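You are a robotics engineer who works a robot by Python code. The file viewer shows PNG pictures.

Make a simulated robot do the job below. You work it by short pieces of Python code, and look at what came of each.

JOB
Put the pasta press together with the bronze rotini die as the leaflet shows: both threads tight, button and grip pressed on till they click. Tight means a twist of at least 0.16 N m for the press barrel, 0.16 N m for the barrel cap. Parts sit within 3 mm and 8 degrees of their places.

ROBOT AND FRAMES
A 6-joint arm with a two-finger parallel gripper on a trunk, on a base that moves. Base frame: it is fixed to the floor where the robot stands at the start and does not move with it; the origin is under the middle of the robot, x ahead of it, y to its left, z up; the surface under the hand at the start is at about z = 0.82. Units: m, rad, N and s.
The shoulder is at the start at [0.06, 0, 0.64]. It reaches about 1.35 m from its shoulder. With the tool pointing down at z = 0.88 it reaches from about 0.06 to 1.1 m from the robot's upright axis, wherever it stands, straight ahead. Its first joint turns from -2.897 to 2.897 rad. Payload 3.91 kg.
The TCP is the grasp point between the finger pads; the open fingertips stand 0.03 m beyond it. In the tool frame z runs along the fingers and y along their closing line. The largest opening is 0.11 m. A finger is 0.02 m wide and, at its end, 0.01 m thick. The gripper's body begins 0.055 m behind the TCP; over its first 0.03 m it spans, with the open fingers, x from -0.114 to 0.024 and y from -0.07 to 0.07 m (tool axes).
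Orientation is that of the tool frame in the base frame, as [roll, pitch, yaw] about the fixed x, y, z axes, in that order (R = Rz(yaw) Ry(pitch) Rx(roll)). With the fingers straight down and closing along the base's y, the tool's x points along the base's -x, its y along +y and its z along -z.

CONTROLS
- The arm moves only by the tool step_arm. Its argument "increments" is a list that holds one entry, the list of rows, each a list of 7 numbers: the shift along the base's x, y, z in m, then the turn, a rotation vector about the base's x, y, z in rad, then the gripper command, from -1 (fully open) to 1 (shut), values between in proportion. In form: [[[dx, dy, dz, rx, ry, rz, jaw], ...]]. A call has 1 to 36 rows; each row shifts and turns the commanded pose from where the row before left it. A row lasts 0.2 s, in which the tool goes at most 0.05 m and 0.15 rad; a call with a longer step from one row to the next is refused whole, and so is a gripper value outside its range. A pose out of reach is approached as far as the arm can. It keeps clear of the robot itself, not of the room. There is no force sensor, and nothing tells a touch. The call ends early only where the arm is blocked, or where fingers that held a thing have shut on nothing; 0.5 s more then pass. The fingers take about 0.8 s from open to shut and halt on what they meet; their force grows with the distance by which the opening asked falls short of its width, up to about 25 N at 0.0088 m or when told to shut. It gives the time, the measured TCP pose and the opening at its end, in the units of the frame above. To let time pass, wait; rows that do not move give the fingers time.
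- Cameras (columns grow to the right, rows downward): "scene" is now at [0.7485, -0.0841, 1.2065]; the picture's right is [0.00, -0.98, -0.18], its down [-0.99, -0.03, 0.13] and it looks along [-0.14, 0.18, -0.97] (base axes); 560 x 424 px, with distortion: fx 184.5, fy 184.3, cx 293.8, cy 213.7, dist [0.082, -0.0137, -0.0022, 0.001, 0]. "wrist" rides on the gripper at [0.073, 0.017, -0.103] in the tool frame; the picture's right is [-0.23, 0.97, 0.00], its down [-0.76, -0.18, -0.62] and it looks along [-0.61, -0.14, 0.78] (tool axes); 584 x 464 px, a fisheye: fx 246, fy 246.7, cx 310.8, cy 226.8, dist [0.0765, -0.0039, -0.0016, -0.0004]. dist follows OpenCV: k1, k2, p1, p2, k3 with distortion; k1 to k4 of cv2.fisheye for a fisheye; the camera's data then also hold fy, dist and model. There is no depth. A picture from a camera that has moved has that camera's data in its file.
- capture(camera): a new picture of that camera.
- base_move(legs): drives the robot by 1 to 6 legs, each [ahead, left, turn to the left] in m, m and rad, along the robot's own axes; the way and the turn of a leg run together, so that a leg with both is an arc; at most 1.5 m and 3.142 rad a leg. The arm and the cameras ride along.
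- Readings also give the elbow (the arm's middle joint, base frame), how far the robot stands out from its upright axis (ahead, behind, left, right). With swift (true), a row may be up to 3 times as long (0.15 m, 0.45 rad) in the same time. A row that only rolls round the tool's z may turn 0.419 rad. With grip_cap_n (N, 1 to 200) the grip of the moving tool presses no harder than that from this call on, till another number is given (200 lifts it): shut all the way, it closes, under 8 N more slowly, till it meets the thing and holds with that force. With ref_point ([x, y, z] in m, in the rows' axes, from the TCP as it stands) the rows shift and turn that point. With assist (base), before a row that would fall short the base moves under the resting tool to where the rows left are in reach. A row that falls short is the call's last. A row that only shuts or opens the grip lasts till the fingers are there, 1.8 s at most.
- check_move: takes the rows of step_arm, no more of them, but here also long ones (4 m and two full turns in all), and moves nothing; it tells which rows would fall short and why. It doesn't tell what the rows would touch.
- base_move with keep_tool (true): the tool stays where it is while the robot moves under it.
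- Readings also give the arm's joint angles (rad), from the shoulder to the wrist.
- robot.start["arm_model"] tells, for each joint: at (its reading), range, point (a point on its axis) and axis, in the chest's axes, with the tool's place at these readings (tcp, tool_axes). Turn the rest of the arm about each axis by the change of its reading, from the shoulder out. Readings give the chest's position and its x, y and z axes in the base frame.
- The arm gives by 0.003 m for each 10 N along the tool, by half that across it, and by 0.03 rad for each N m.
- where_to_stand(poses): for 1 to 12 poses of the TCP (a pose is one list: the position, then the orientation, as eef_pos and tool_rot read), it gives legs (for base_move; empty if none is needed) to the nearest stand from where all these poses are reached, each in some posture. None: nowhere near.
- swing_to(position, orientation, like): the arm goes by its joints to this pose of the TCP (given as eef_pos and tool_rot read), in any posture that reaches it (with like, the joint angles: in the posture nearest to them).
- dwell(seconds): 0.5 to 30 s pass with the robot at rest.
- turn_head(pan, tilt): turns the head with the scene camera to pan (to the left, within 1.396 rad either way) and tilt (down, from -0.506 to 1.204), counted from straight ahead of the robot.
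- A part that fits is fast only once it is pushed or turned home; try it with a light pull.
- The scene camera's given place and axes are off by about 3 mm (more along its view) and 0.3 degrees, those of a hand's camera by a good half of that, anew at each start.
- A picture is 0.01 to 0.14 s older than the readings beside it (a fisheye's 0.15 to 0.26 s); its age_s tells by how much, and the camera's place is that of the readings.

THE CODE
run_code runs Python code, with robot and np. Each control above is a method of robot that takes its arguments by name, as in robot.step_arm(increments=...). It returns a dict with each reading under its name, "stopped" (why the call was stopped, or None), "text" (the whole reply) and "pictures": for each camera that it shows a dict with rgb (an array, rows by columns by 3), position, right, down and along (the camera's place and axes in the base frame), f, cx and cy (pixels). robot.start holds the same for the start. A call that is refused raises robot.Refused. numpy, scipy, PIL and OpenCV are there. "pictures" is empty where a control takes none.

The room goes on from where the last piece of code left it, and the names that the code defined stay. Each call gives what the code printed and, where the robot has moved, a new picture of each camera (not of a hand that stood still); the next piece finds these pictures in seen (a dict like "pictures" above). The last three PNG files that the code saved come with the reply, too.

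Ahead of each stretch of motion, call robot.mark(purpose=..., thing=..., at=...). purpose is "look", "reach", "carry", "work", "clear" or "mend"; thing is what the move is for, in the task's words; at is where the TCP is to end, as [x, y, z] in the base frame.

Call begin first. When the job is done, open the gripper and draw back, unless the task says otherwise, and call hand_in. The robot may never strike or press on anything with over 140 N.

Request:
begin()

```text
The code runs in /workdir/runs/start0.
time: 0.0
eef_pos: [0.6511, -0.1012, 1.1671]
tool_rot: [-3.14, 0.0, -3.141]
opening: 0.1101
joint angles: [0.169, 0.031, 0.0, 1.358, -0.002, 1.749, -0.171]
elbow: [0.1259, -0.013, 1.2304]
robot x, y, heading: [-0.0001, -0.0006, -0.004]
stands out: [0.773, 0.305, 0.305, 0.305]
chest position: [0.0625, -0.0005, 0.6398]
chest axes: [[1.0, 0.0, -0.0031], [0.0, 1.0, 0.0004], [0.0031, -0.0004, 1.0]]
head pan, tilt: [0.187, 0.136]
at 0 s; pictures: scene, wrist
```

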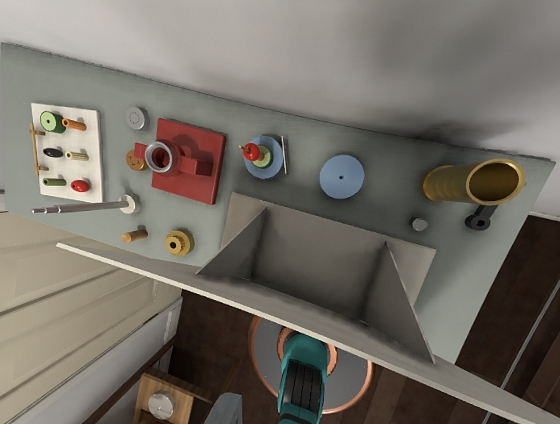

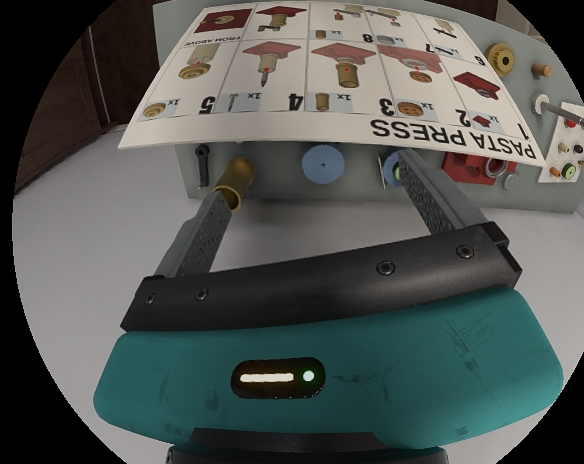

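```python
from PIL import Image
import cv2
print({k:v for k,v in robot.start.items() if k not in('pictures',)})
P=robot.start['pictures']
for k,p in P.items():
    print(k,{a:b for a,b in p.items() if a!='rgb'})
    im=Image.fromarray(p['rgb']); 
    if k=='wrist': im=im.rotate(180)
    im.resize((im.width*3,im.height*3),Image.LANCZOS).save(k+'.png')
```

```text
{'stopped': None, 'text': 'time: 0.0\neef_pos: [0.6511, -0.1012, 1.1671]\ntool_rot: [-3.14, 0.0, -3.141]\nopening: 0.1101\njoint angles: [0.169, 0.031, 0.0, 1.358, -0.002, 1.749, -0.171]\nelbow: [0.1259, -0.013, 1.2304]\nrobot x, y, heading: [-0.0001, -0.0006, -0.004]\nstands out: [0.773, 0.305, 0.305, 0.305]\nchest position: [0.0625, -0.0005, 0.6398]\nchest axes: [[1.0, 0.0, -0.0031], [0.0, 1.0, 0.0004], [0.0031, -0.0004, 1.0]]\nhead pan, tilt: [0.187, 0.136]', 'time': 0.0, 'eef_pos': [0.6511, -0.1012, 1.1671], 'tool_rot': [-3.14, 0.0, -3.141], 'opening': 0.1101, 'joint angles': [0.169, 0.031, 0.0, 1.358, -0.002, 1.749, -0.171], 'elbow': [0.1259, -0.013, 1.2304], 'robot x, y, heading': [-0.0001, -0.0006, -0.004], 'stands out': [0.773, 0.305, 0.305, 0.305], 'chest position': [0.0625, -0.0005, 0.6398], 'chest axes': [[1.0, 0.0, -0.0031], [0.0, 1.0, 0.0004], [0.0031, -0.0004, 1.0]], 'head pan, tilt': [0.187, 0.136], 'arm_model': {'at': [0.16982, 0.03211, 0.0, 1.35769, -0.00105, 1.74847, -0.17034], 'range': [[-2.86234, 2.86234], [-1.46608, 2.05949], [0.0, 0.0], [0.03491, 2.56563], [-2.86234, 2.86234], [-2.00713, 2.00713], [-3.00197, 3.00197]], 'point': [[-0.0015, 0.0002, -0.1493], [-0.002, 0.0002, 0.0007], [0.0031, -0.0007, 0.1785], [0.0605, -0.0106, 0.5919], [0.2218, -0.0383, 0.6694], [0.5824, -0.1001, 0.7376], [0.5828, -0.1003, 0.6676]], 'axis': [[0.0031, -0.0004, -1.0], [0.1691, 0.9856, 0.0002], [0.0, 0.0, 0.0],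 [0.1691, 0.9856, 0.0002], [0.9689, -0.1662, 0.1831], [0.1692, 0.9856, -0.0009], [0.0062, -0.0019, -1.0]], 'slides': [False, False, False, False, False, False, False], 'tcp': [0.5836, -0.1005, 0.5326], 'tool_axes': [[-1.0, -0.0002, -0.0062], [-0.0002, 1.0, -0.0019], [0.0062, -0.0019, -1.0]]}}
scene {'position': array([ 0.7485, -0.0841,  1.2065]), 'right': array([ 2.000e-04, -9.827e-01, -1.850e-01]), 'down': array([-0.9908, -0.0253,  0.1333]), 'along': array([-0.1357,  0.1832, -0.9737]), 'f': 184.5, 'cx': 293.8, 'cy': 213.7, 'fy': 184.3, 'dist': array([ 0.082 , -0.0137, -0.0022,  0.001 ,  0.    ]), 'model': 'radial', 'age_s': 0.075}
wrist {'position': array([ 0.5778, -0.0858,  1.2706]), 'right': array([ 0.2271,  0.9739, -0.0021]), 'down': array([ 0.7624, -0.1764,  0.6227]), 'along': array([ 0.606 , -0.143 , -0.7825]), 'f': 246.0, 'cx': 310.8, 'cy': 226.8, 'fy': 246.7, 'dist': array([ 0.0765, -0.0039, -0.0016, -0.0004]), 'model': 'fisheye', 'age_s': 0.198}
at 0 s; pictures: scene.png, wrist.png
```

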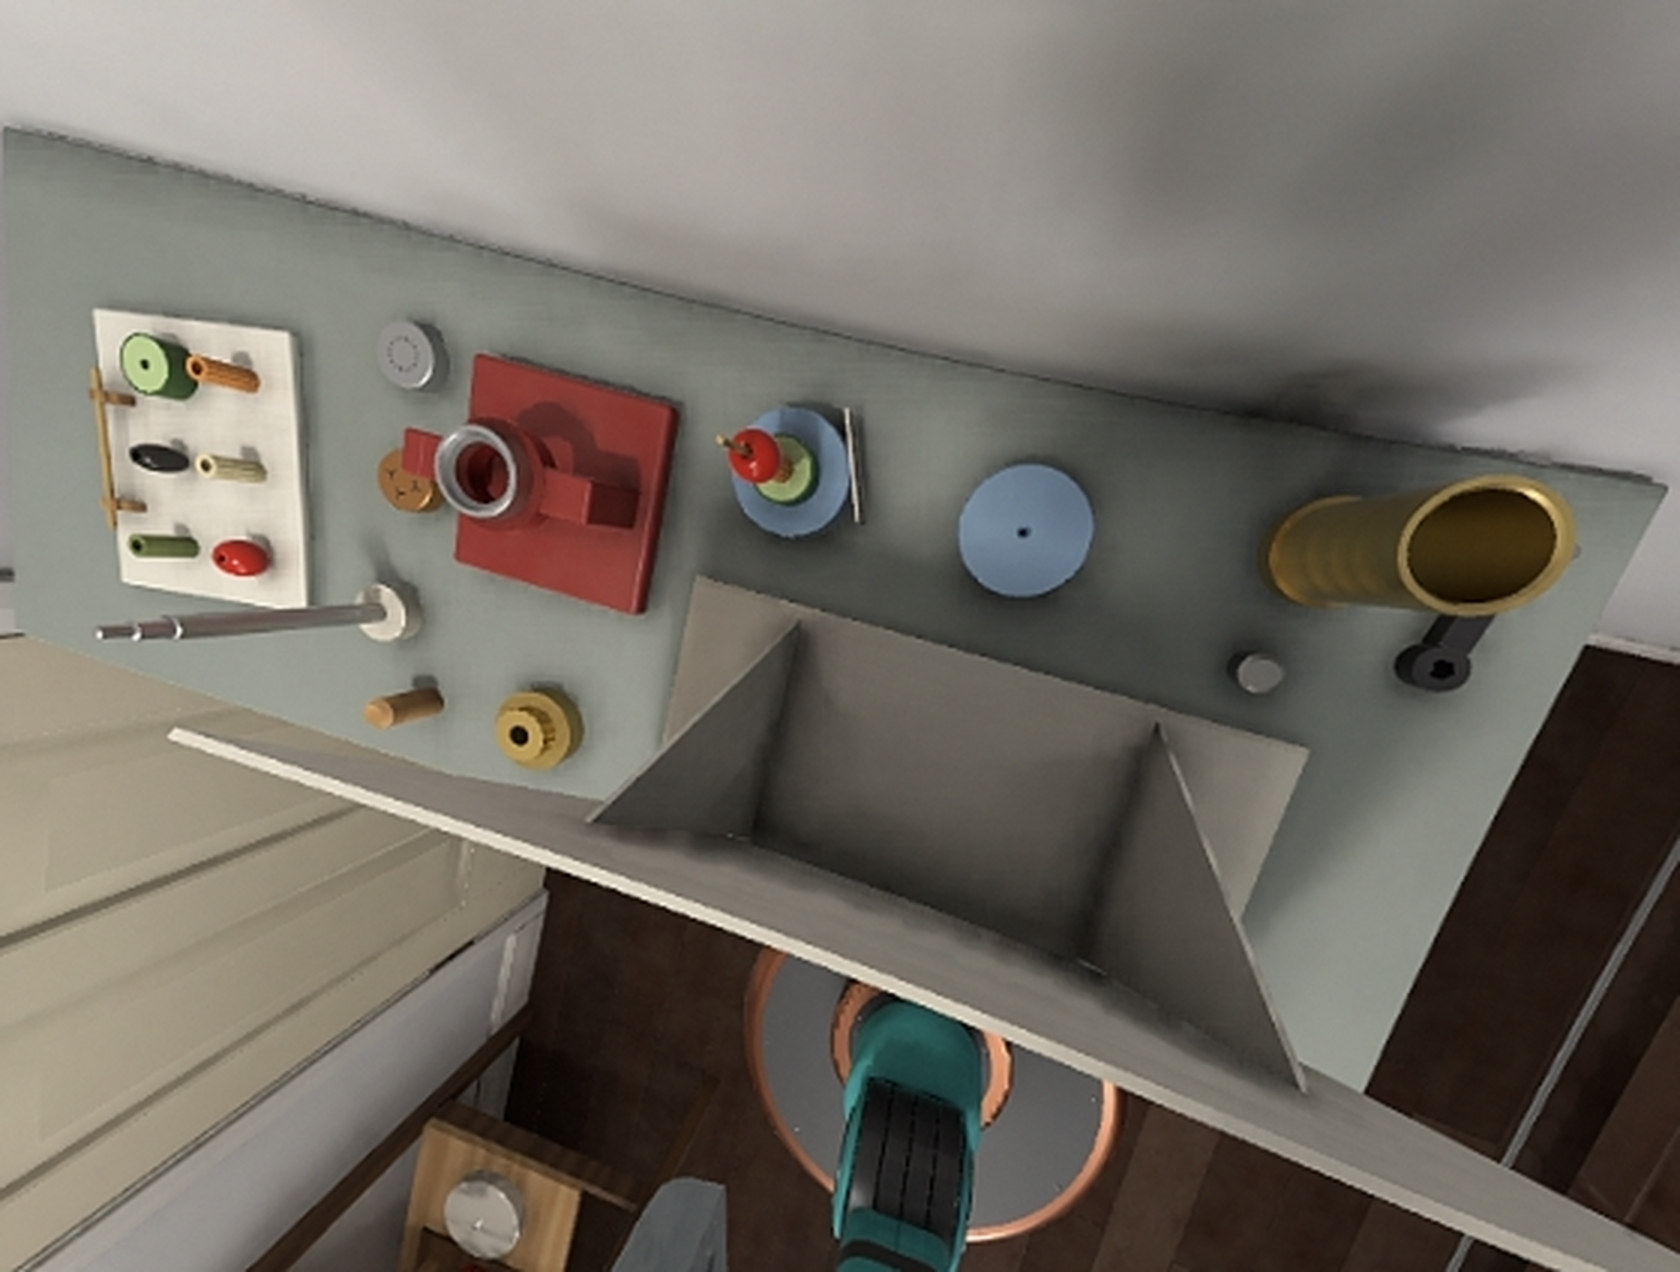

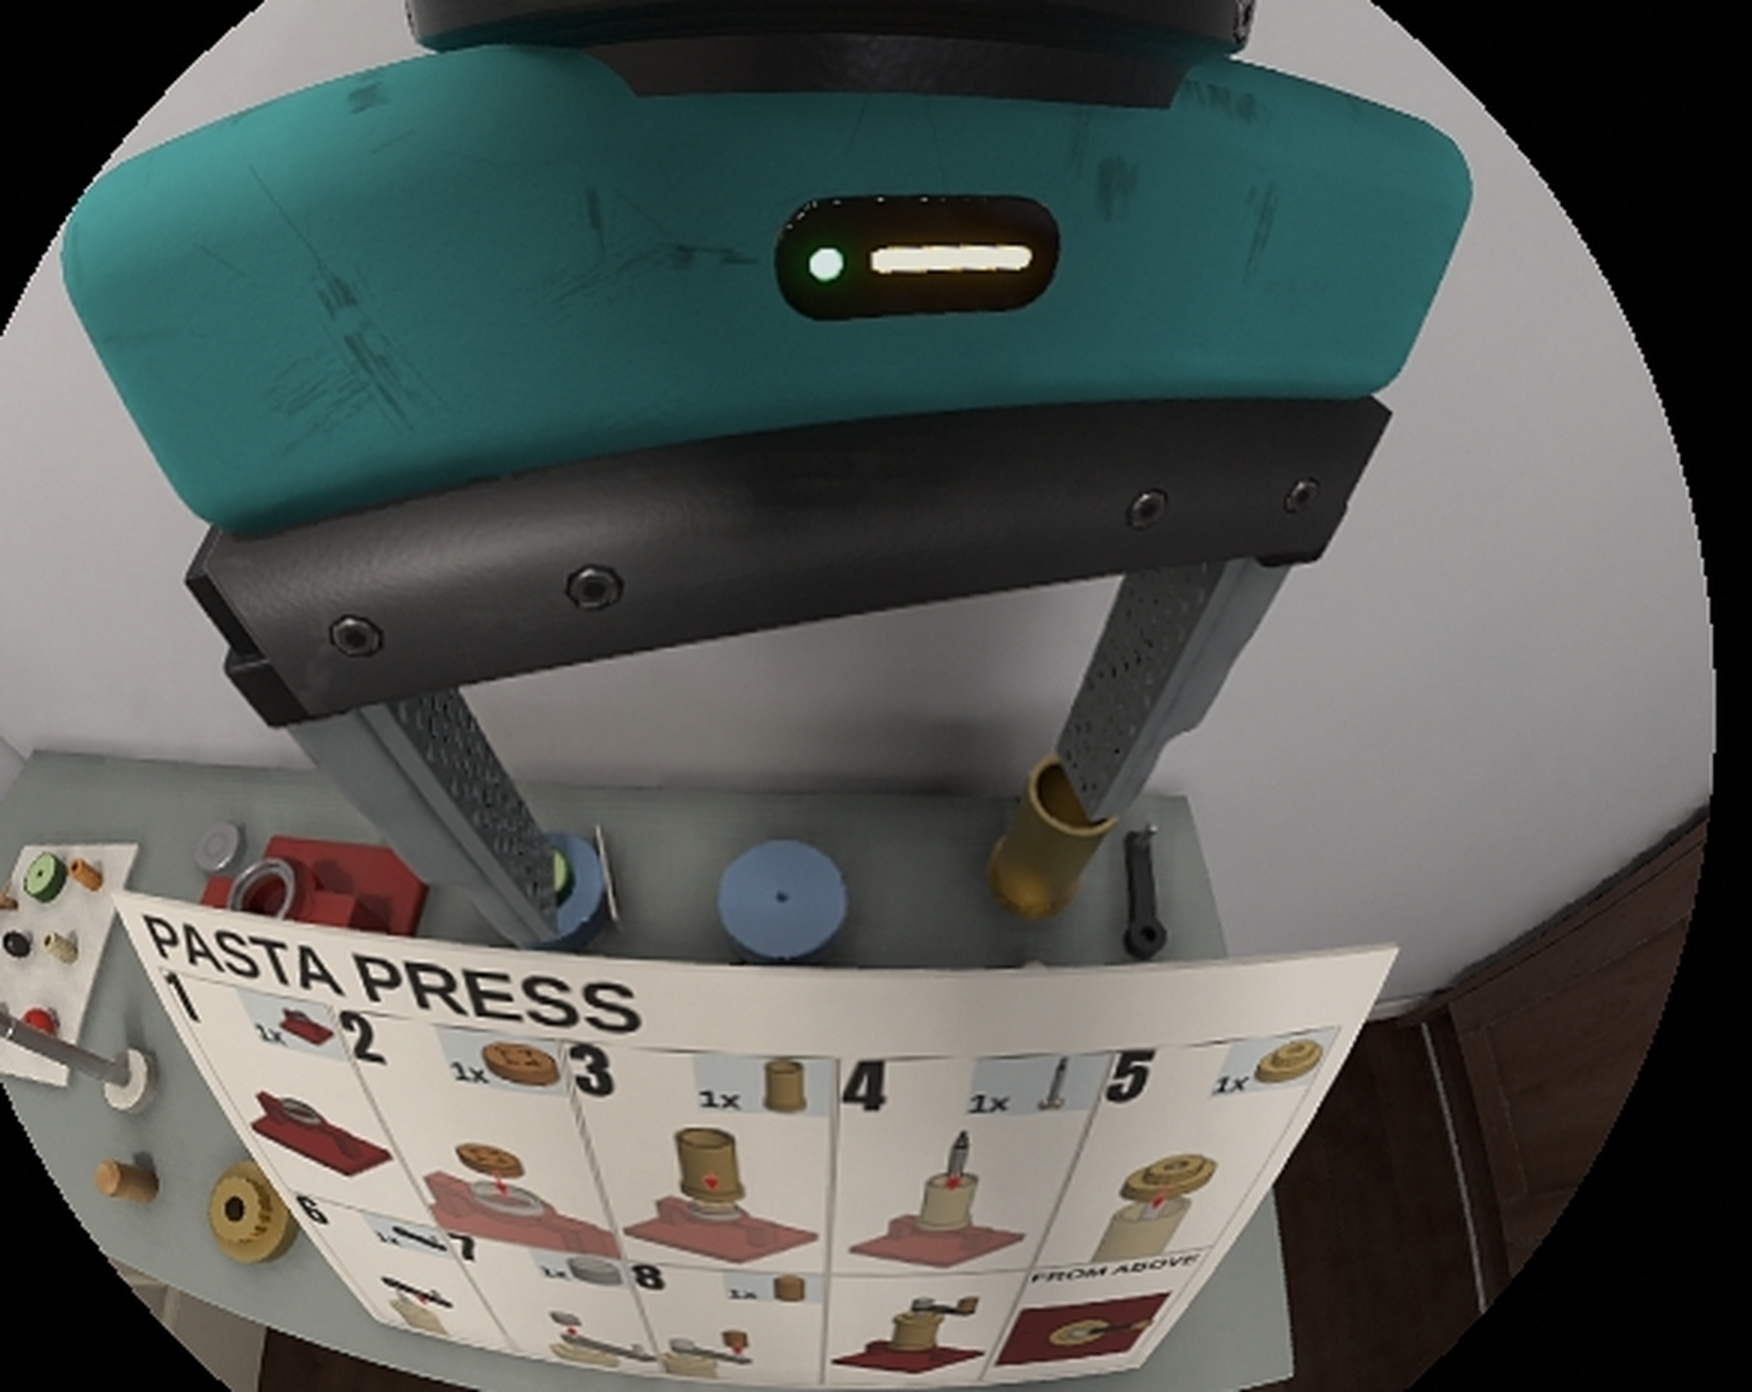

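```python
from scipy.spatial.transform import Rotation as Rot
def KD(p):
    return np.array([[p['f'],0,p['cx']],[0,p['fy'],p['cy']],[0,0,1.]]), np.array(p['dist'],float)
def Rc(p):
    M=np.stack([p['right'],p['down'],p['along']],1)
    u,s,vt=np.linalg.svd(M); return u@vt
def rays(p,uv):
    uv=np.array(uv,float).reshape(-1,1,2); K,D=KD(p)
    if p['model']=='fisheye':
        x=(uv[:,0,0]-K[0,2])/K[0,0]; y=(uv[:,0,1]-K[1,2])/K[1,1]
        td=np.hypot(x,y); t=td.copy()
        for i in range(20):
            f=t*(1+D[0]*t**2+D[1]*t**4+D[2]*t**6+D[3]*t**8)-td
            t-=f/(1+3*D[0]*t**2+5*D[1]*t**4+7*D[2]*t**6+9*D[3]*t**8)
        s=np.sin(t)/np.maximum(td,1e-9)
        d=np.stack([x*s,y*s,np.cos(t)],1)
    else:
        n=cv2.undistortPointsIter(uv,K,D,None,None,(3,100,1e-10)).reshape(-1,2)
        d=np.c_[n,np.ones(len(n))]; d/=np.linalg.norm(d,axis=1)[:,None]
    return d@Rc(p).T
def proj(p,X):
    X=np.array(X,float).reshape(-1,3); c=(X-p['position'])@Rc(p); K,D=KD(p)
    if p['model']=='fisheye':
        r=np.hypot(c[:,0],c[:,1]); t=np.arctan2(r,c[:,2])
        td=t*(1+D[0]*t**2+D[1]*t**4+D[2]*t**6+D[3]*t**8); s=td/np.maximum(r,1e-12)
        x=c[:,0]*s;y=c[:,1]*s
    else:
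        a=c[:,0]/c[:,2];b=c[:,1]/c[:,2];r2=a*a+b*b;k=1+D[0]*r2+D[1]*r2**2+D[4]*r2**3
        x=a*k+2*D[2]*a*b+D[3]*(r2+2*a*a); y=b*k+D[2]*(r2+2*b*b)+2*D[3]*a*b
    return np.stack([x*K[0,0]+K[0,2],y*K[1,1]+K[1,2]],1)
def onz(p,uv,z):
    d=rays(p,uv); t=(z-p['position'][2])/d[:,2]; return p['position']+d*t[:,None]
def tri(obs):
    A=np.zeros((3,3));b=np.zeros(3)
    for p,uv in obs:
        d=rays(p,uv)[0];M=np.eye(3)-np.outer(d,d);A+=M;b+=M@p['position']
    X=np.linalg.solve(A,b)
    return X,[np.round(proj(p,X)[0]-uv,1) for p,uv in obs]
def view(p,target_dir,up,fov,size=1200,aspect=1.0):
    a=np.array(target_dir,float);a/=np.linalg.norm(a);r=np.cross(a,up);r/=np.linalg.norm(r);d=np.cross(a,r)
    W=size;H=int(size*aspect);f=W/2/np.tan(np.radians(fov/2))
    u,v=np.meshgrid(np.arange(W)-W/2,np.arange(H)-H/2)
    D=a+u[...,None]/f*r+v[...,None]/f*d
    m=proj(p,p['position']+D.reshape(-1,3)).reshape(H,W,2).astype(np.float32)
    return cv2.remap(p['rgb'],m[...,0],m[...,1],cv2.INTER_CUBIC)
def crop(p,x0,y0,x1,y1,s=8,name=None,grid=10,pts=None,gain=1.0):
    im=p['rgb'][y0:y1,x0:x1]
    im=np.clip(im.astype(float)*gain,0,255).astype(np.uint8)
    im=cv2.resize(im,None,fx=s,fy=s,interpolation=cv2.INTER_CUBIC).copy()
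    if grid:
        for x in range((x0//grid+1)*grid,x1,grid):
            X=int((x-x0+.5)*s);cv2.line(im,(X,0),(X,8),(0,255,255),1);cv2.putText(im,str(x),(X-12,20),0,.4,(0,255,255),1)
            for y in range((y0//grid+1)*grid,y1,grid):
                cv2.circle(im,(X,int((y-y0+.5)*s)),1,(0,255,255),-1)
        for y in range((y0//grid+1)*grid,y1,grid):
            Y=int((y-y0+.5)*s);cv2.line(im,(0,Y),(8,Y),(0,255,255),1);cv2.putText(im,str(y),(10,Y+4),0,.4,(0,255,255),1)
    if pts is not None:
        for q in pts:
            cv2.circle(im,(int(round((q[0]-x0+.5)*s)),int(round((q[1]-y0+.5)*s))),1,(0,255,0),-1)
    if name: Image.fromarray(im).save(name)
    return im
S0,W0=P['scene'],P['wrist']
d=rays(W0,[330,60])[0]
Image.fromarray(view(W0,d,[1,0,0.3],100,1800,0.55)).save('leaf.png')
crop(S0,20,90,240,270,7,'a.png')
crop(S0,220,120,540,250,5,'b.png')
```

```text
at 0 s; pictures: leaf.png, a.png, b.png
```

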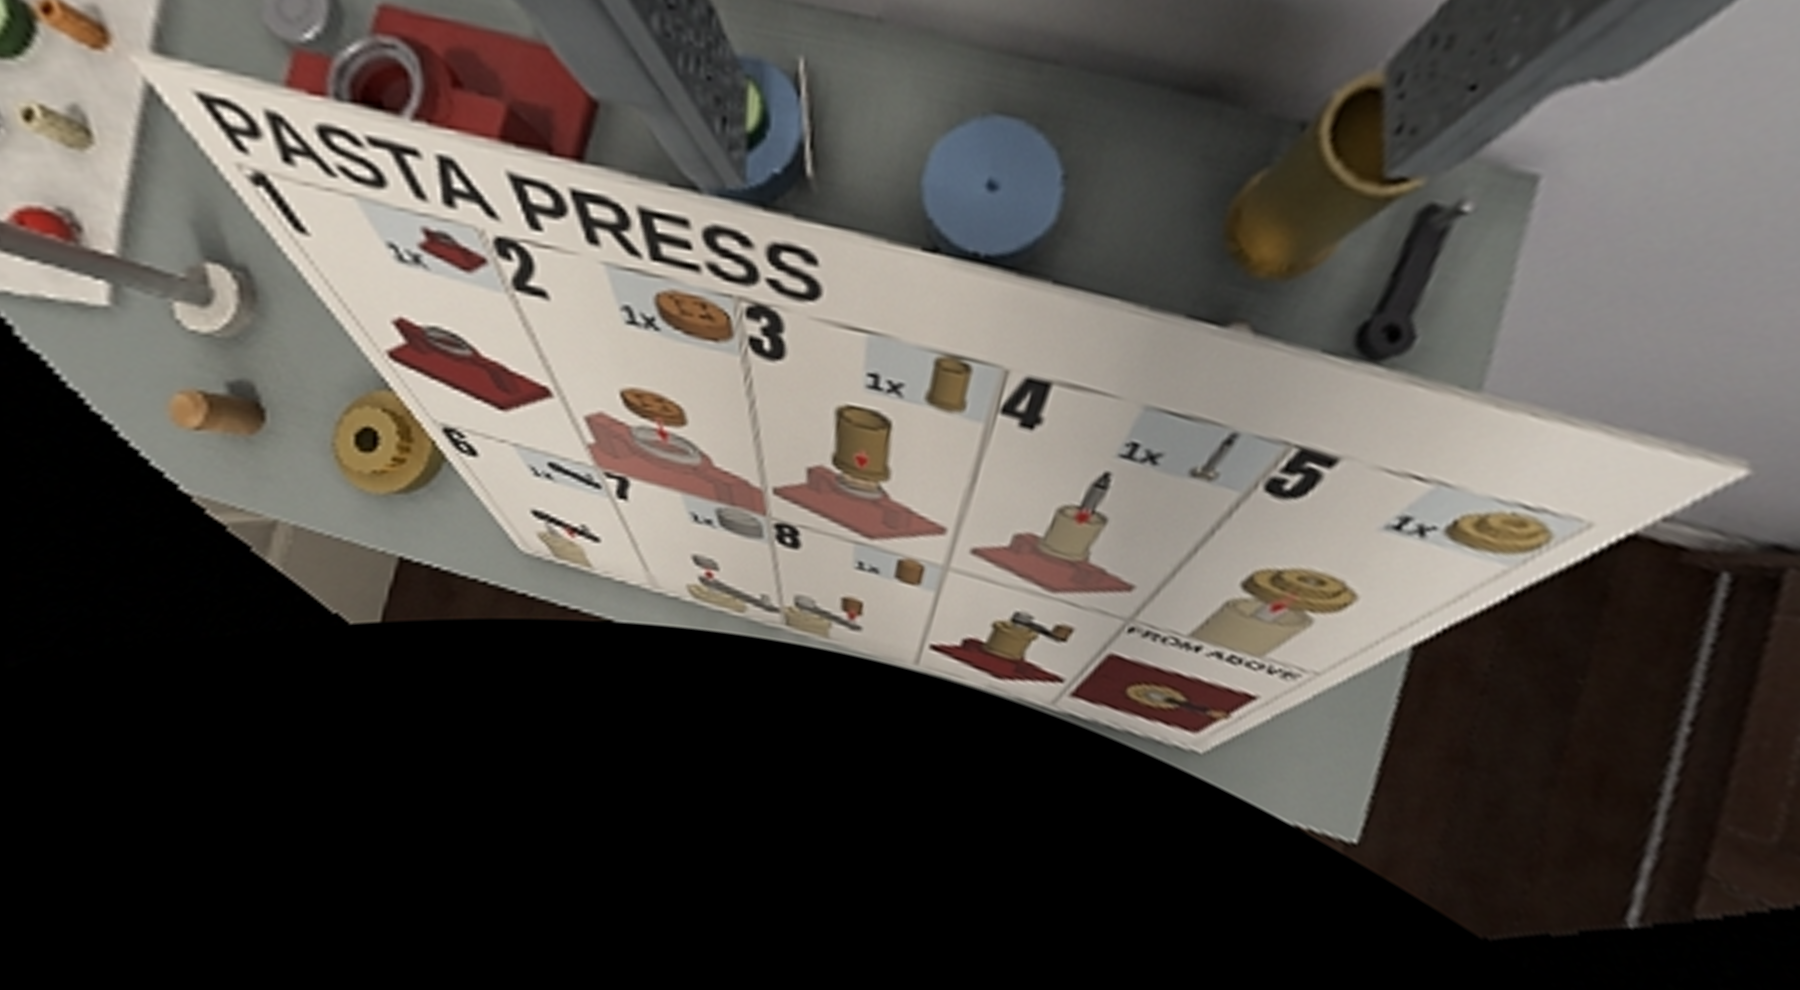

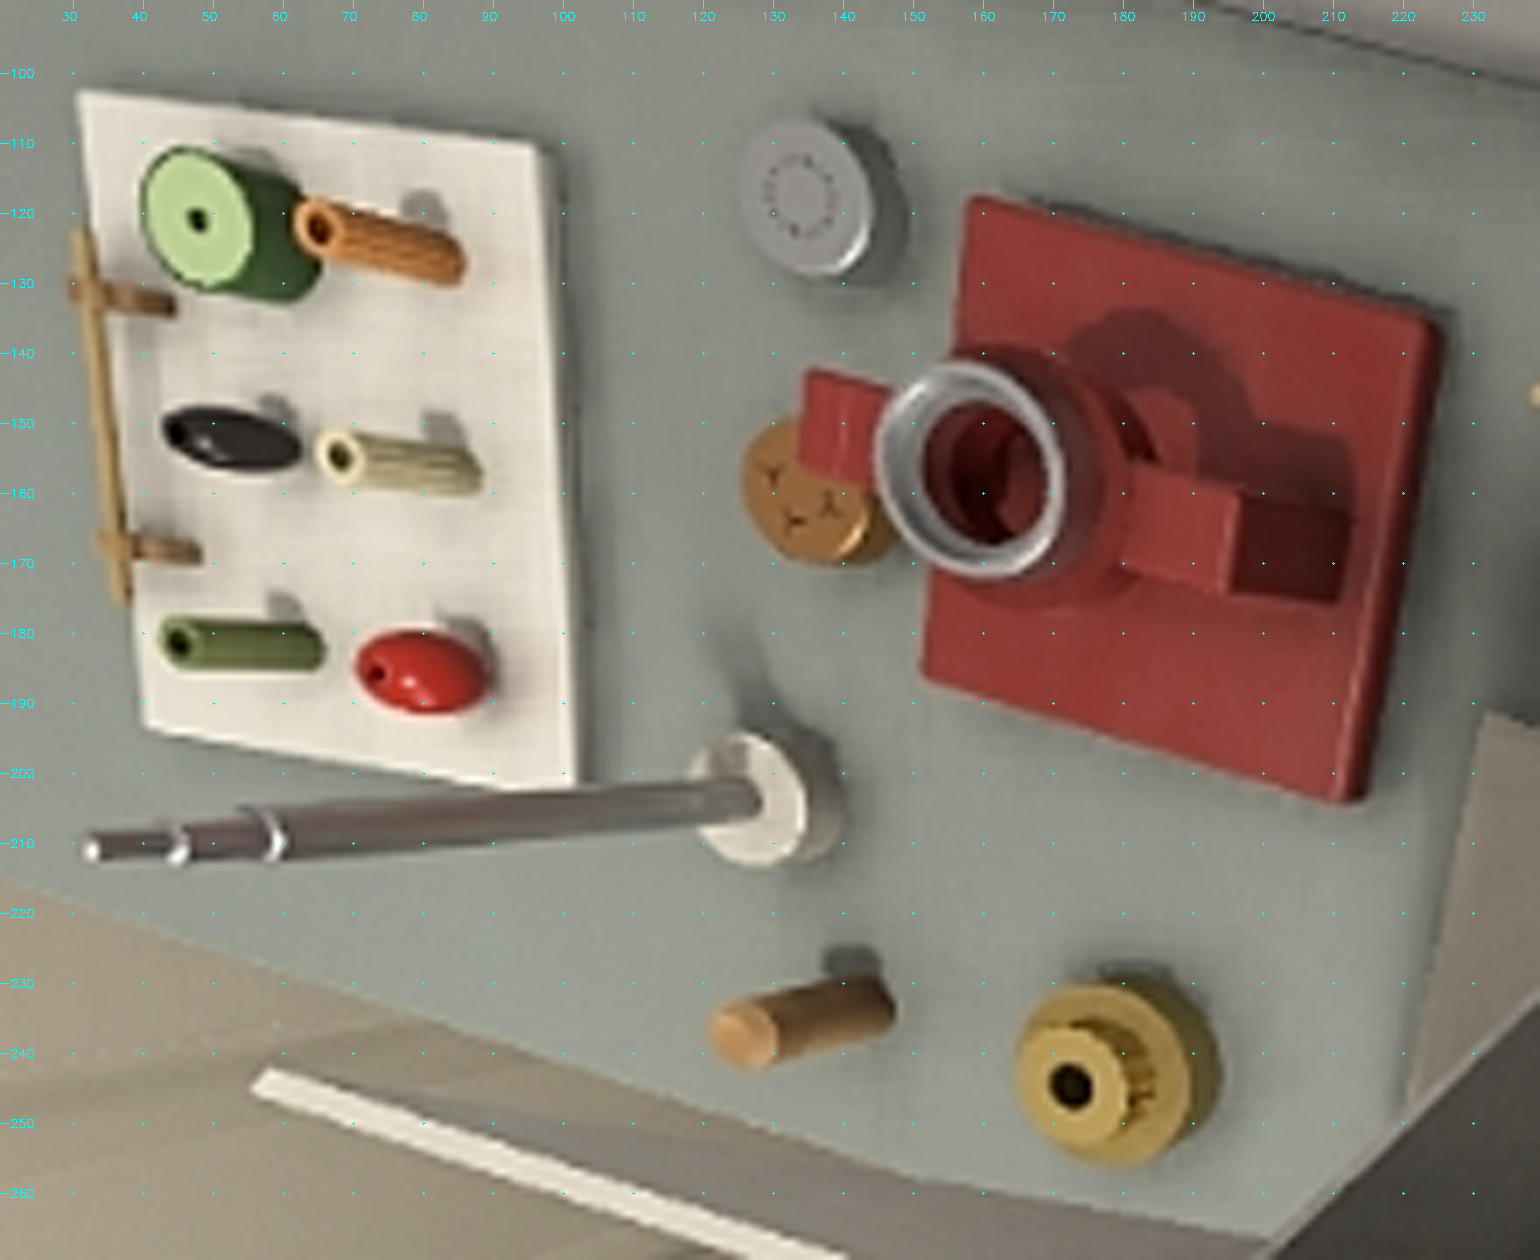

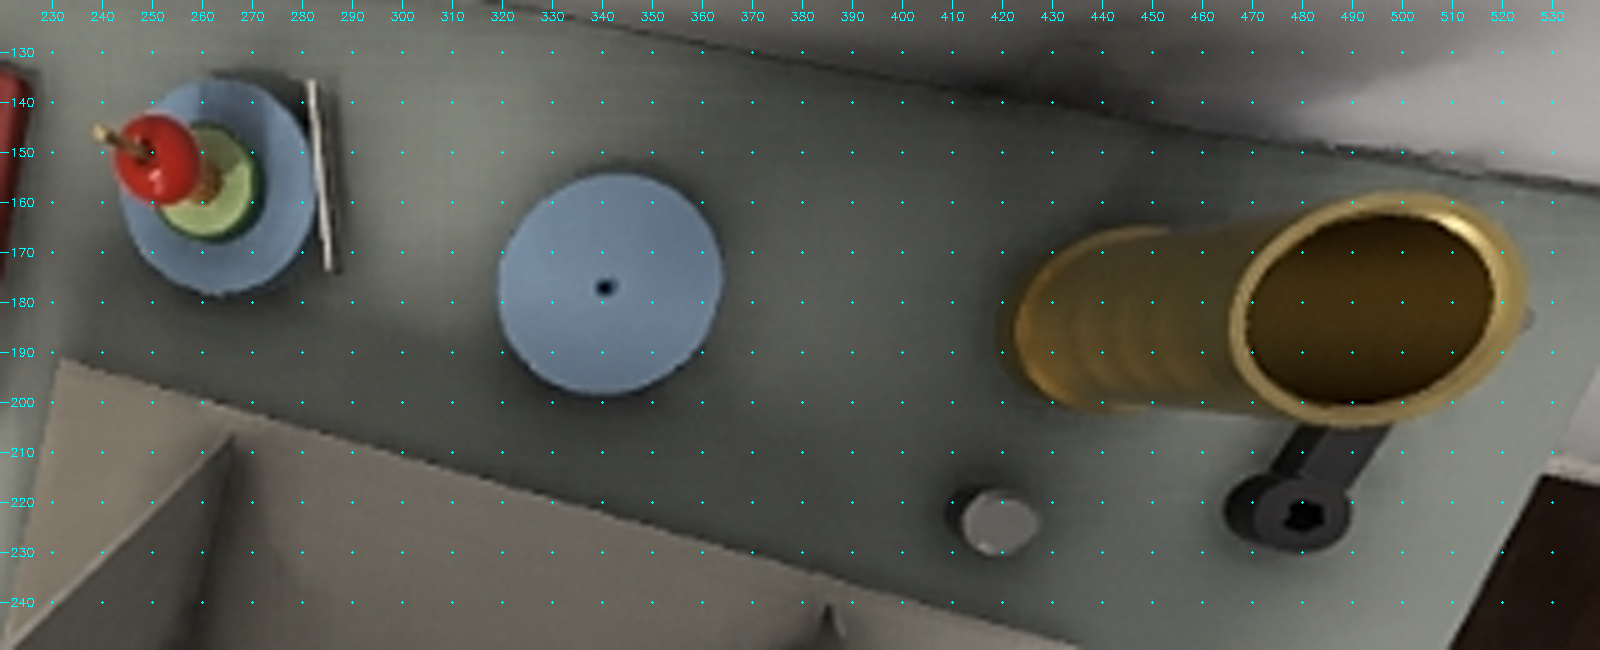

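```python
crop(W0,430,20,584,220,7,'a.png')
crop(W0,170,125,420,225,6,'b.png')
print('leaf TL',tri([(S0,(56.5,244.5)),(W0,(545.7,166.7))]))
print('blue',tri([(S0,(340.5,177)),(W0,(322.7,164))]))
print('crank hub',tri([(S0,(480,222.7)),(W0,(201,151))]))
# rectify leaflet
c=np.array([(545.7,166.7),(117.3,148.3),(203.3,7.3),(456.7,22.7)])
d=rays(W0,c)
# parallelogram: s0 d0 + s2 d2 = s1 d1+ s3 d3
s=np.linalg.solve(np.stack([d[1],-d[2],d[3]],1),d[0]); s=np.r_[1,s]
C=d*s[:,None]
k=(0.82-W0['position'][2])/C[2:,2].mean(); C=W0['position']+C*k;print(C)
Wd=1900;H=int(Wd*np.linalg.norm(C[3]-C[0])/np.linalg.norm(C[1]-C[0]))
u,v=np.meshgrid(np.linspace(0,1,Wd),np.linspace(0,1,H))
X=C[0]+u[...,None]*(C[1]-C[0])+v[...,None]*(C[3]-C[0])
m=proj(W0,X.reshape(-1,3)).reshape(H,Wd,2).astype(np.float32)
Image.fromarray(cv2.remap(W0['rgb'],m[...,0],m[...,1],cv2.INTER_CUBIC)).save('leaf.png')
```

```text
leaf TL (array([0.700254  , 0.1362349 , 1.08496496]), [array([2.5, 0.1]), array([0.9, 0.7])])
blue (array([ 0.76941586, -0.10640781,  0.83952598]), [array([ 1.1, -0. ]), array([ 1. , -0.2])])
crank hub (array([ 0.68730096, -0.33601045,  0.82347839]), [array([ 0.6, -0. ]), array([ 0.3, -0.2])])
[[ 0.70067725  0.13707305  1.08276655]
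 [ 0.59324001 -0.27154136  1.08408322]
 [ 0.44519356 -0.23486571  0.82065833]
 [ 0.5526308   0.1737487   0.81934167]]
at 0 s; pictures: a.png, b.png, leaf.png
```

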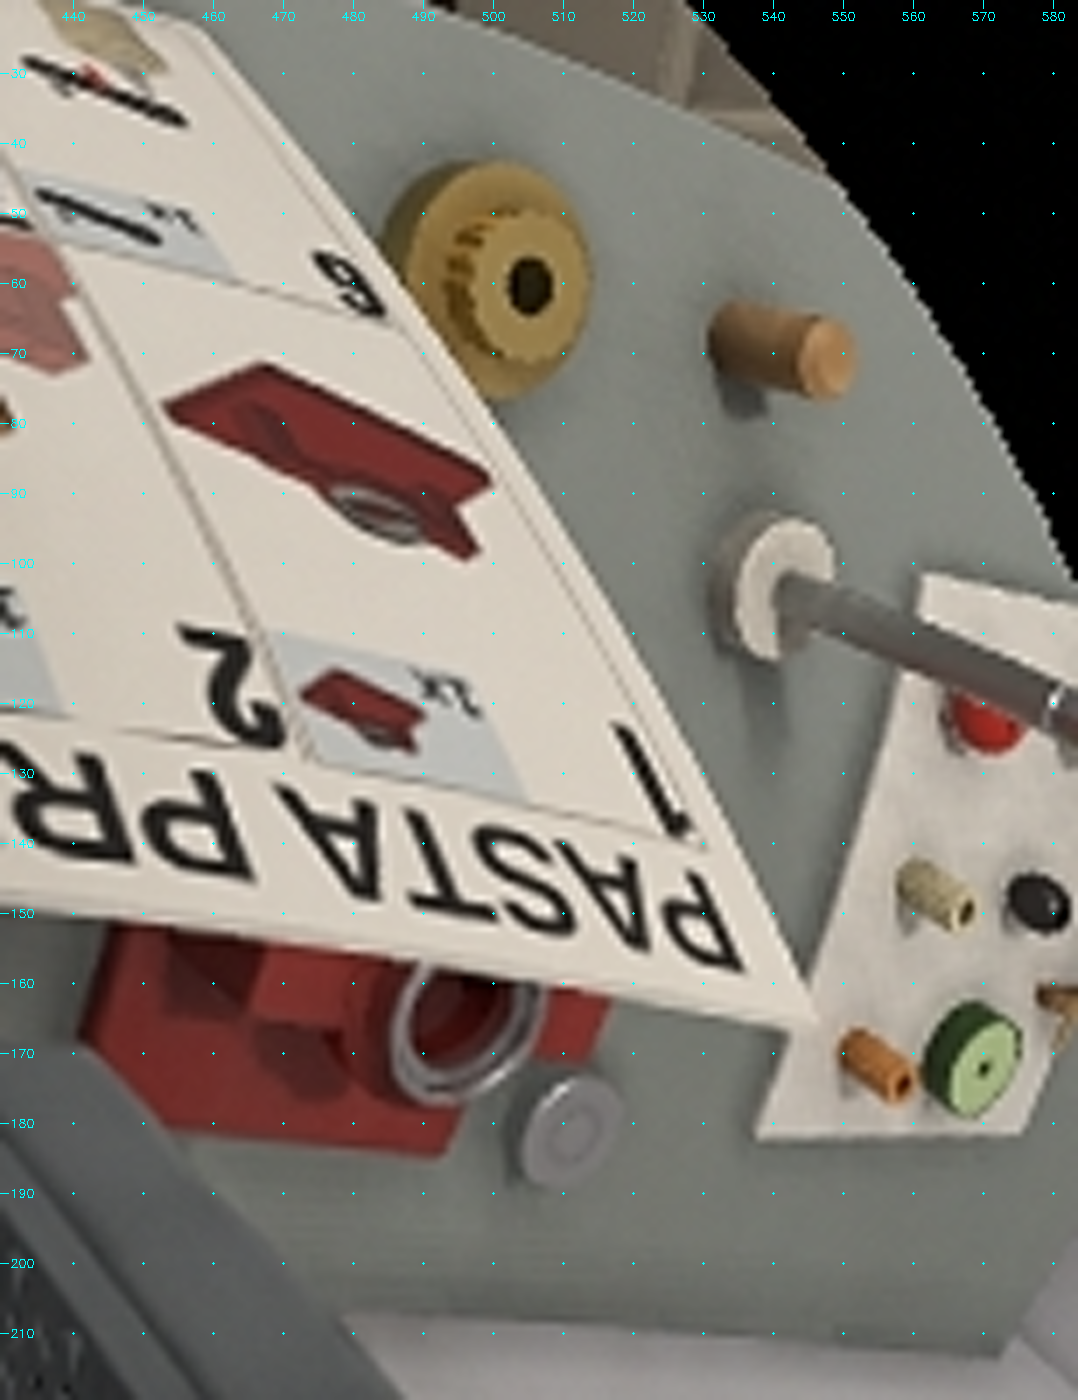

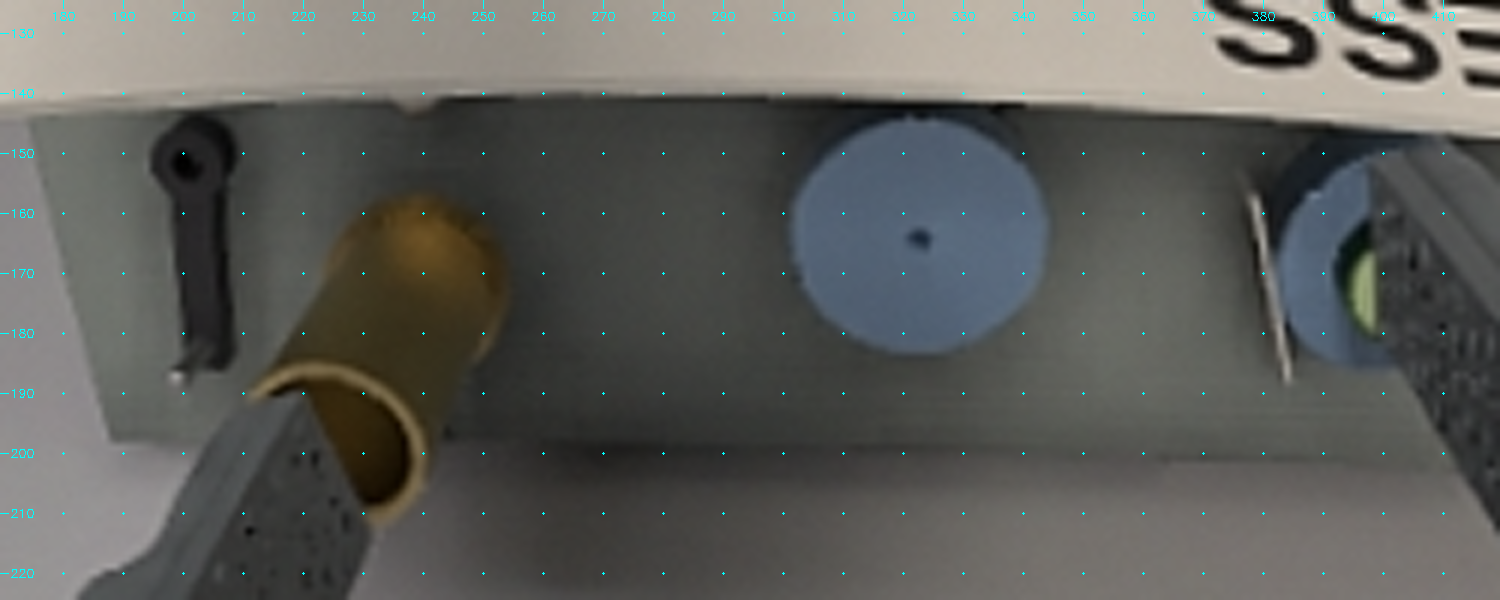

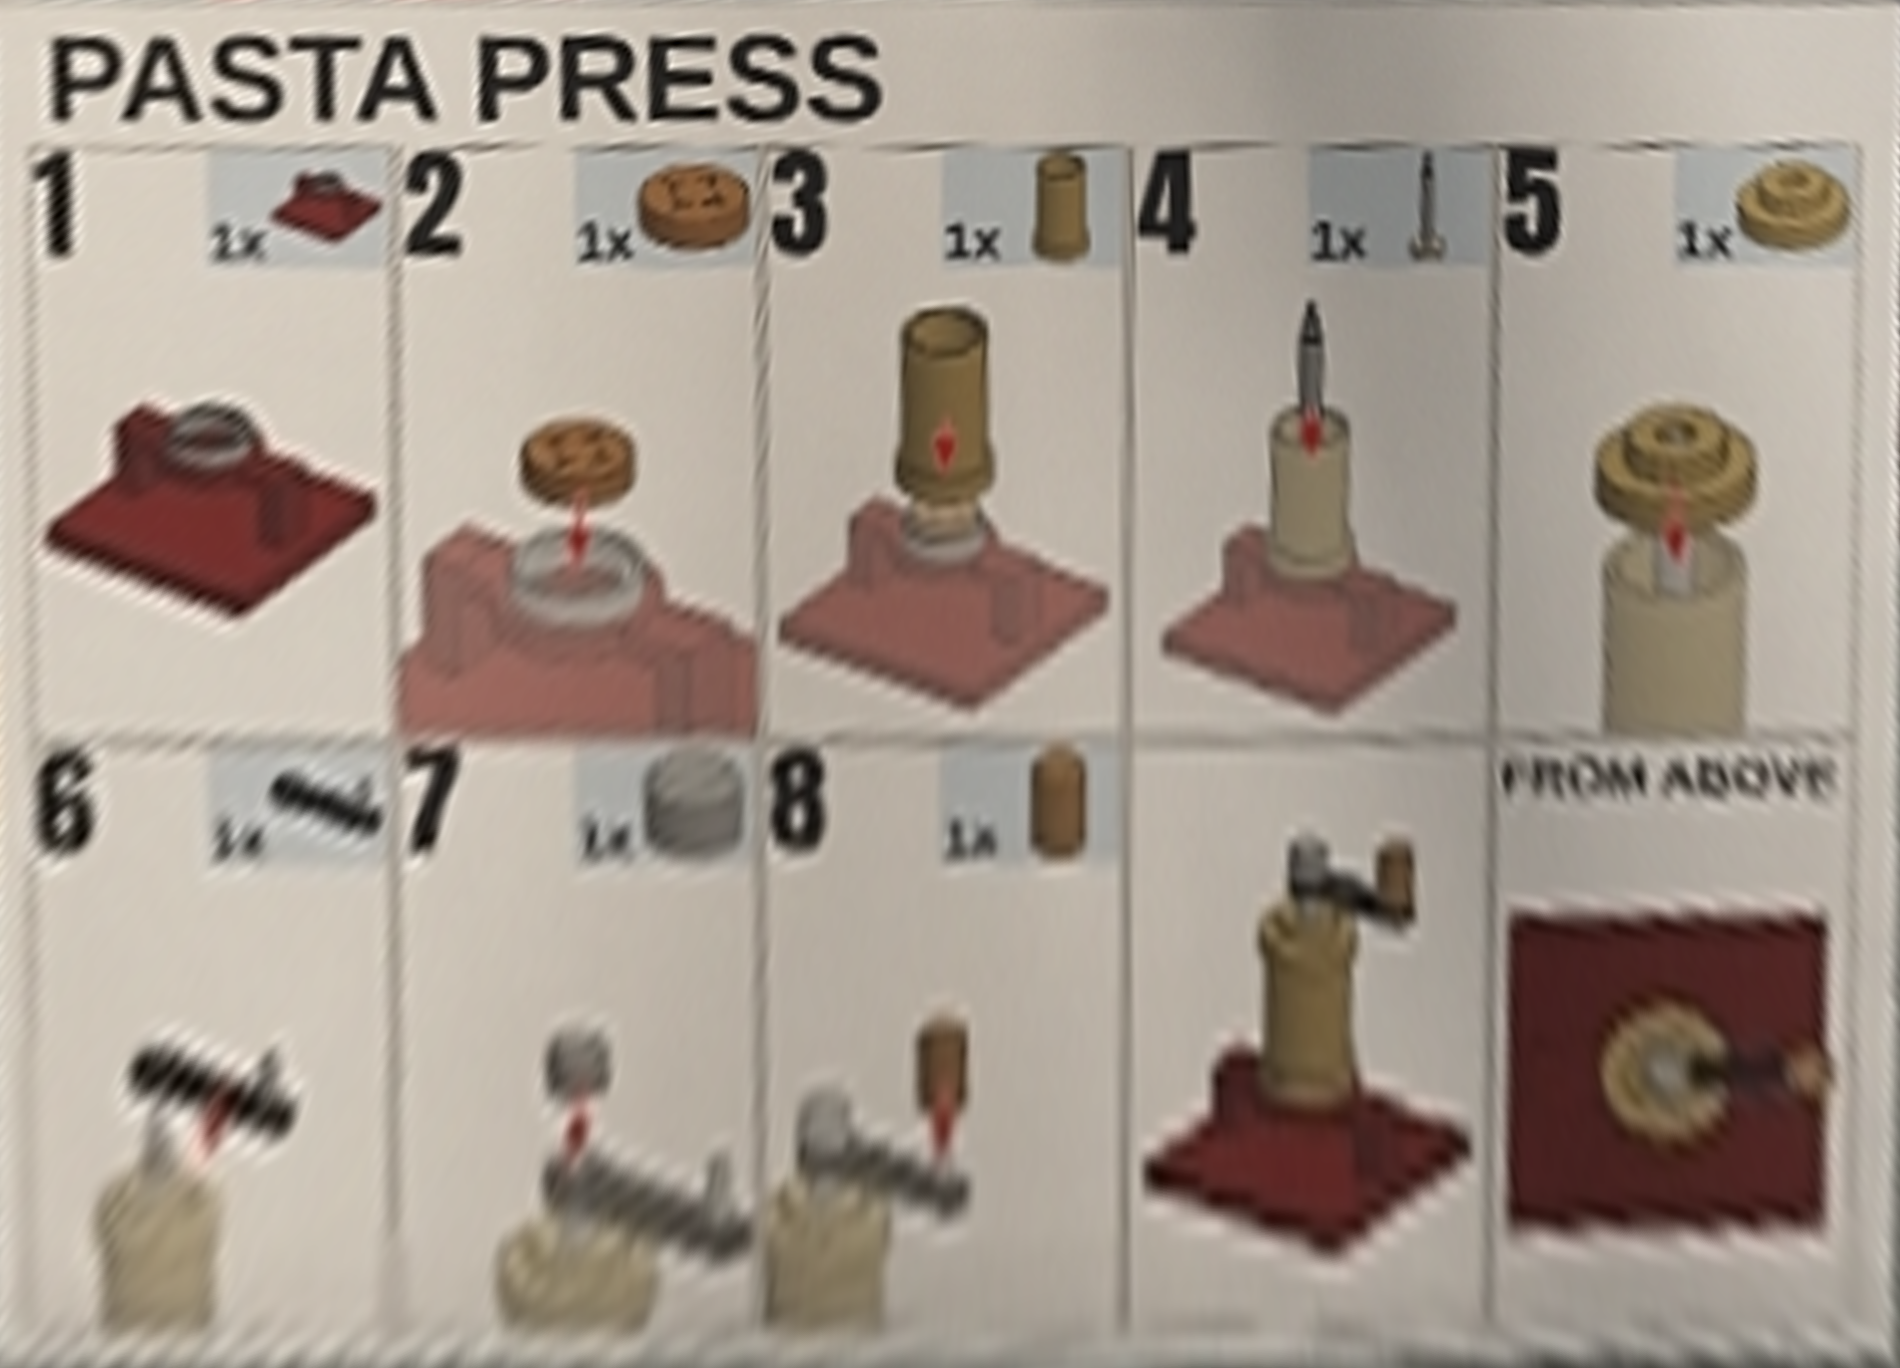

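```python
np.set_printoptions(precision=4,suppress=True)
for n,a,b in [('cap hole',(172.7,244.8),(505.2,60.5)),('grip top',(125.8,237.2),(547.7,70.5)),('grey die',(134.2,117.5),(511,180.8)),('ring',(158,156.7),(496.3,165.5)),('cucumber',(48,120.8),(570,172)),('rod shoulder',(56,208.7),(582,122)),('stand FL',(157.8,117.5),(493,184.7)),('stand FR',(223.5,134.5),(443,181)),('board corner',(96,110),(538,182)),('piston',(126.3,203.7),(541.7,103.7)),('crank pin',(524,183),(199,187)),('table corner',(555,161),(188,198))]:
    print(n,*tri([(S0,a),(W0,b)]))
for n,a,z in [('bronze',(134.5,159.5),.835),('button',(419.5,224),.84),('barrel foot',(442,184),.82),('grip foot',(143,233.5),.82),('table back',(1,42),.82),('table back',(200,91),.82),('table back',(400,138),.82),('table back',(555,161),.82),('stand c',(152,186),.83),('stand c',(211,204),.83),('stand c',(223,135),.83),('stand c',(158,117.5),.83)]:
    print(n,onz(S0,a,z)[0])
def ortho(p,x0,x1,y0,y1,z,res=0.0005,name=None,step=0.05,gain=1):
    xs=np.arange(x1,x0,-res);ys=np.arange(y1,y0,-res)
    Y,X=np.meshgrid(ys,xs)
    m=proj(p,np.stack([X,Y,np.full_like(X,z)],-1).reshape(-1,3)).reshape(len(xs),len(ys),2).astype(np.float32)
    im=cv2.remap(p['rgb'],m[...,0],m[...,1],cv2.INTER_CUBIC)
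    im=np.clip(im.astype(float)*gain,0,255).astype(np.uint8)
    if step:
      for x in np.arange(np.ceil(x0/step)*step,x1,step):
        r=int(round((x1-x)/res));cv2.putText(im,'%.3f'%x,(0,r+4),0,.4,(0,255,255),1)
        for y in np.arange(np.ceil(y0/step)*step,y1,step):
            c=int(round((y1-y)/res));cv2.circle(im,(c,r),1,(0,255,255),-1);cv2.putText(im,'%.3f'%y,(c-20,12),0,.4,(0,255,255),1)
    if name: Image.fromarray(im).save(name)
    return im
ortho(S0,.45,1.1,-.45,.65,.82,.0006,'a.png');
```

```text
cap hole [0.6195 0.2598 0.8468] [array([1.4, 0.1]), array([1.3, 0.5])]
grip top [0.6348 0.3652 0.8552] [array([2. , 0.2]), array([1.5, 0.8])]
grey die [0.8939 0.3326 0.8301] [array([2.4, 1.1]), array([1.3, 0.9])]
ring [0.8016 0.218  0.9019] [array([1.8, 0.6]), array([1.1, 0.6])]
cucumber [0.8876 0.5324 0.843 ] [array([2.7, 1.1]), array([1. , 0.9])]
rod shoulder [0.7088 0.379  0.9453] [array([1.6, 0.2]), array([0.7, 0.5])]
stand FL [0.8912 0.273  0.8354] [array([1.5, 0.7]), array([0.9, 0.6])]
stand FR [0.8571 0.1347 0.8345] [array([-1. , -0.3]), array([-0.9, -0.2])]
board corner [0.915  0.4345 0.8235] [array([1.6, 0.7]), array([0.7, 0.6])]
piston [0.7085 0.3808 0.8334] [array([1.9, 0.4]), array([1.3, 0.7])]
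crank pin [ 0.7526 -0.3651  0.8456] [array([-0.,  0.]), array([-0.,  0.])]
table corner [ 0.787  -0.431   0.8058] [array([ 2.3, -0.5]), array([ 0.6, -0.6])]
bronze [0.8087 0.3469 0.835 ]
button [ 0.6845 -0.2408  0.84  ]
barrel foot [ 0.7538 -0.2768  0.82  ]
grip foot [0.6351 0.3668 0.82  ]
table back [1.069  0.6668 0.82  ]
table back [0.9449 0.1859 0.82  ]
table back [ 0.836  -0.2044  0.82  ]
table back [ 0.7851 -0.4161  0.82  ]
stand c [0.7511 0.3173 0.83  ]
stand c [0.713  0.1753 0.83  ]
stand c [0.8568 0.1363 0.83  ]
stand c [0.8947 0.2812 0.83  ]
at 0 s; pictures: a.png
```

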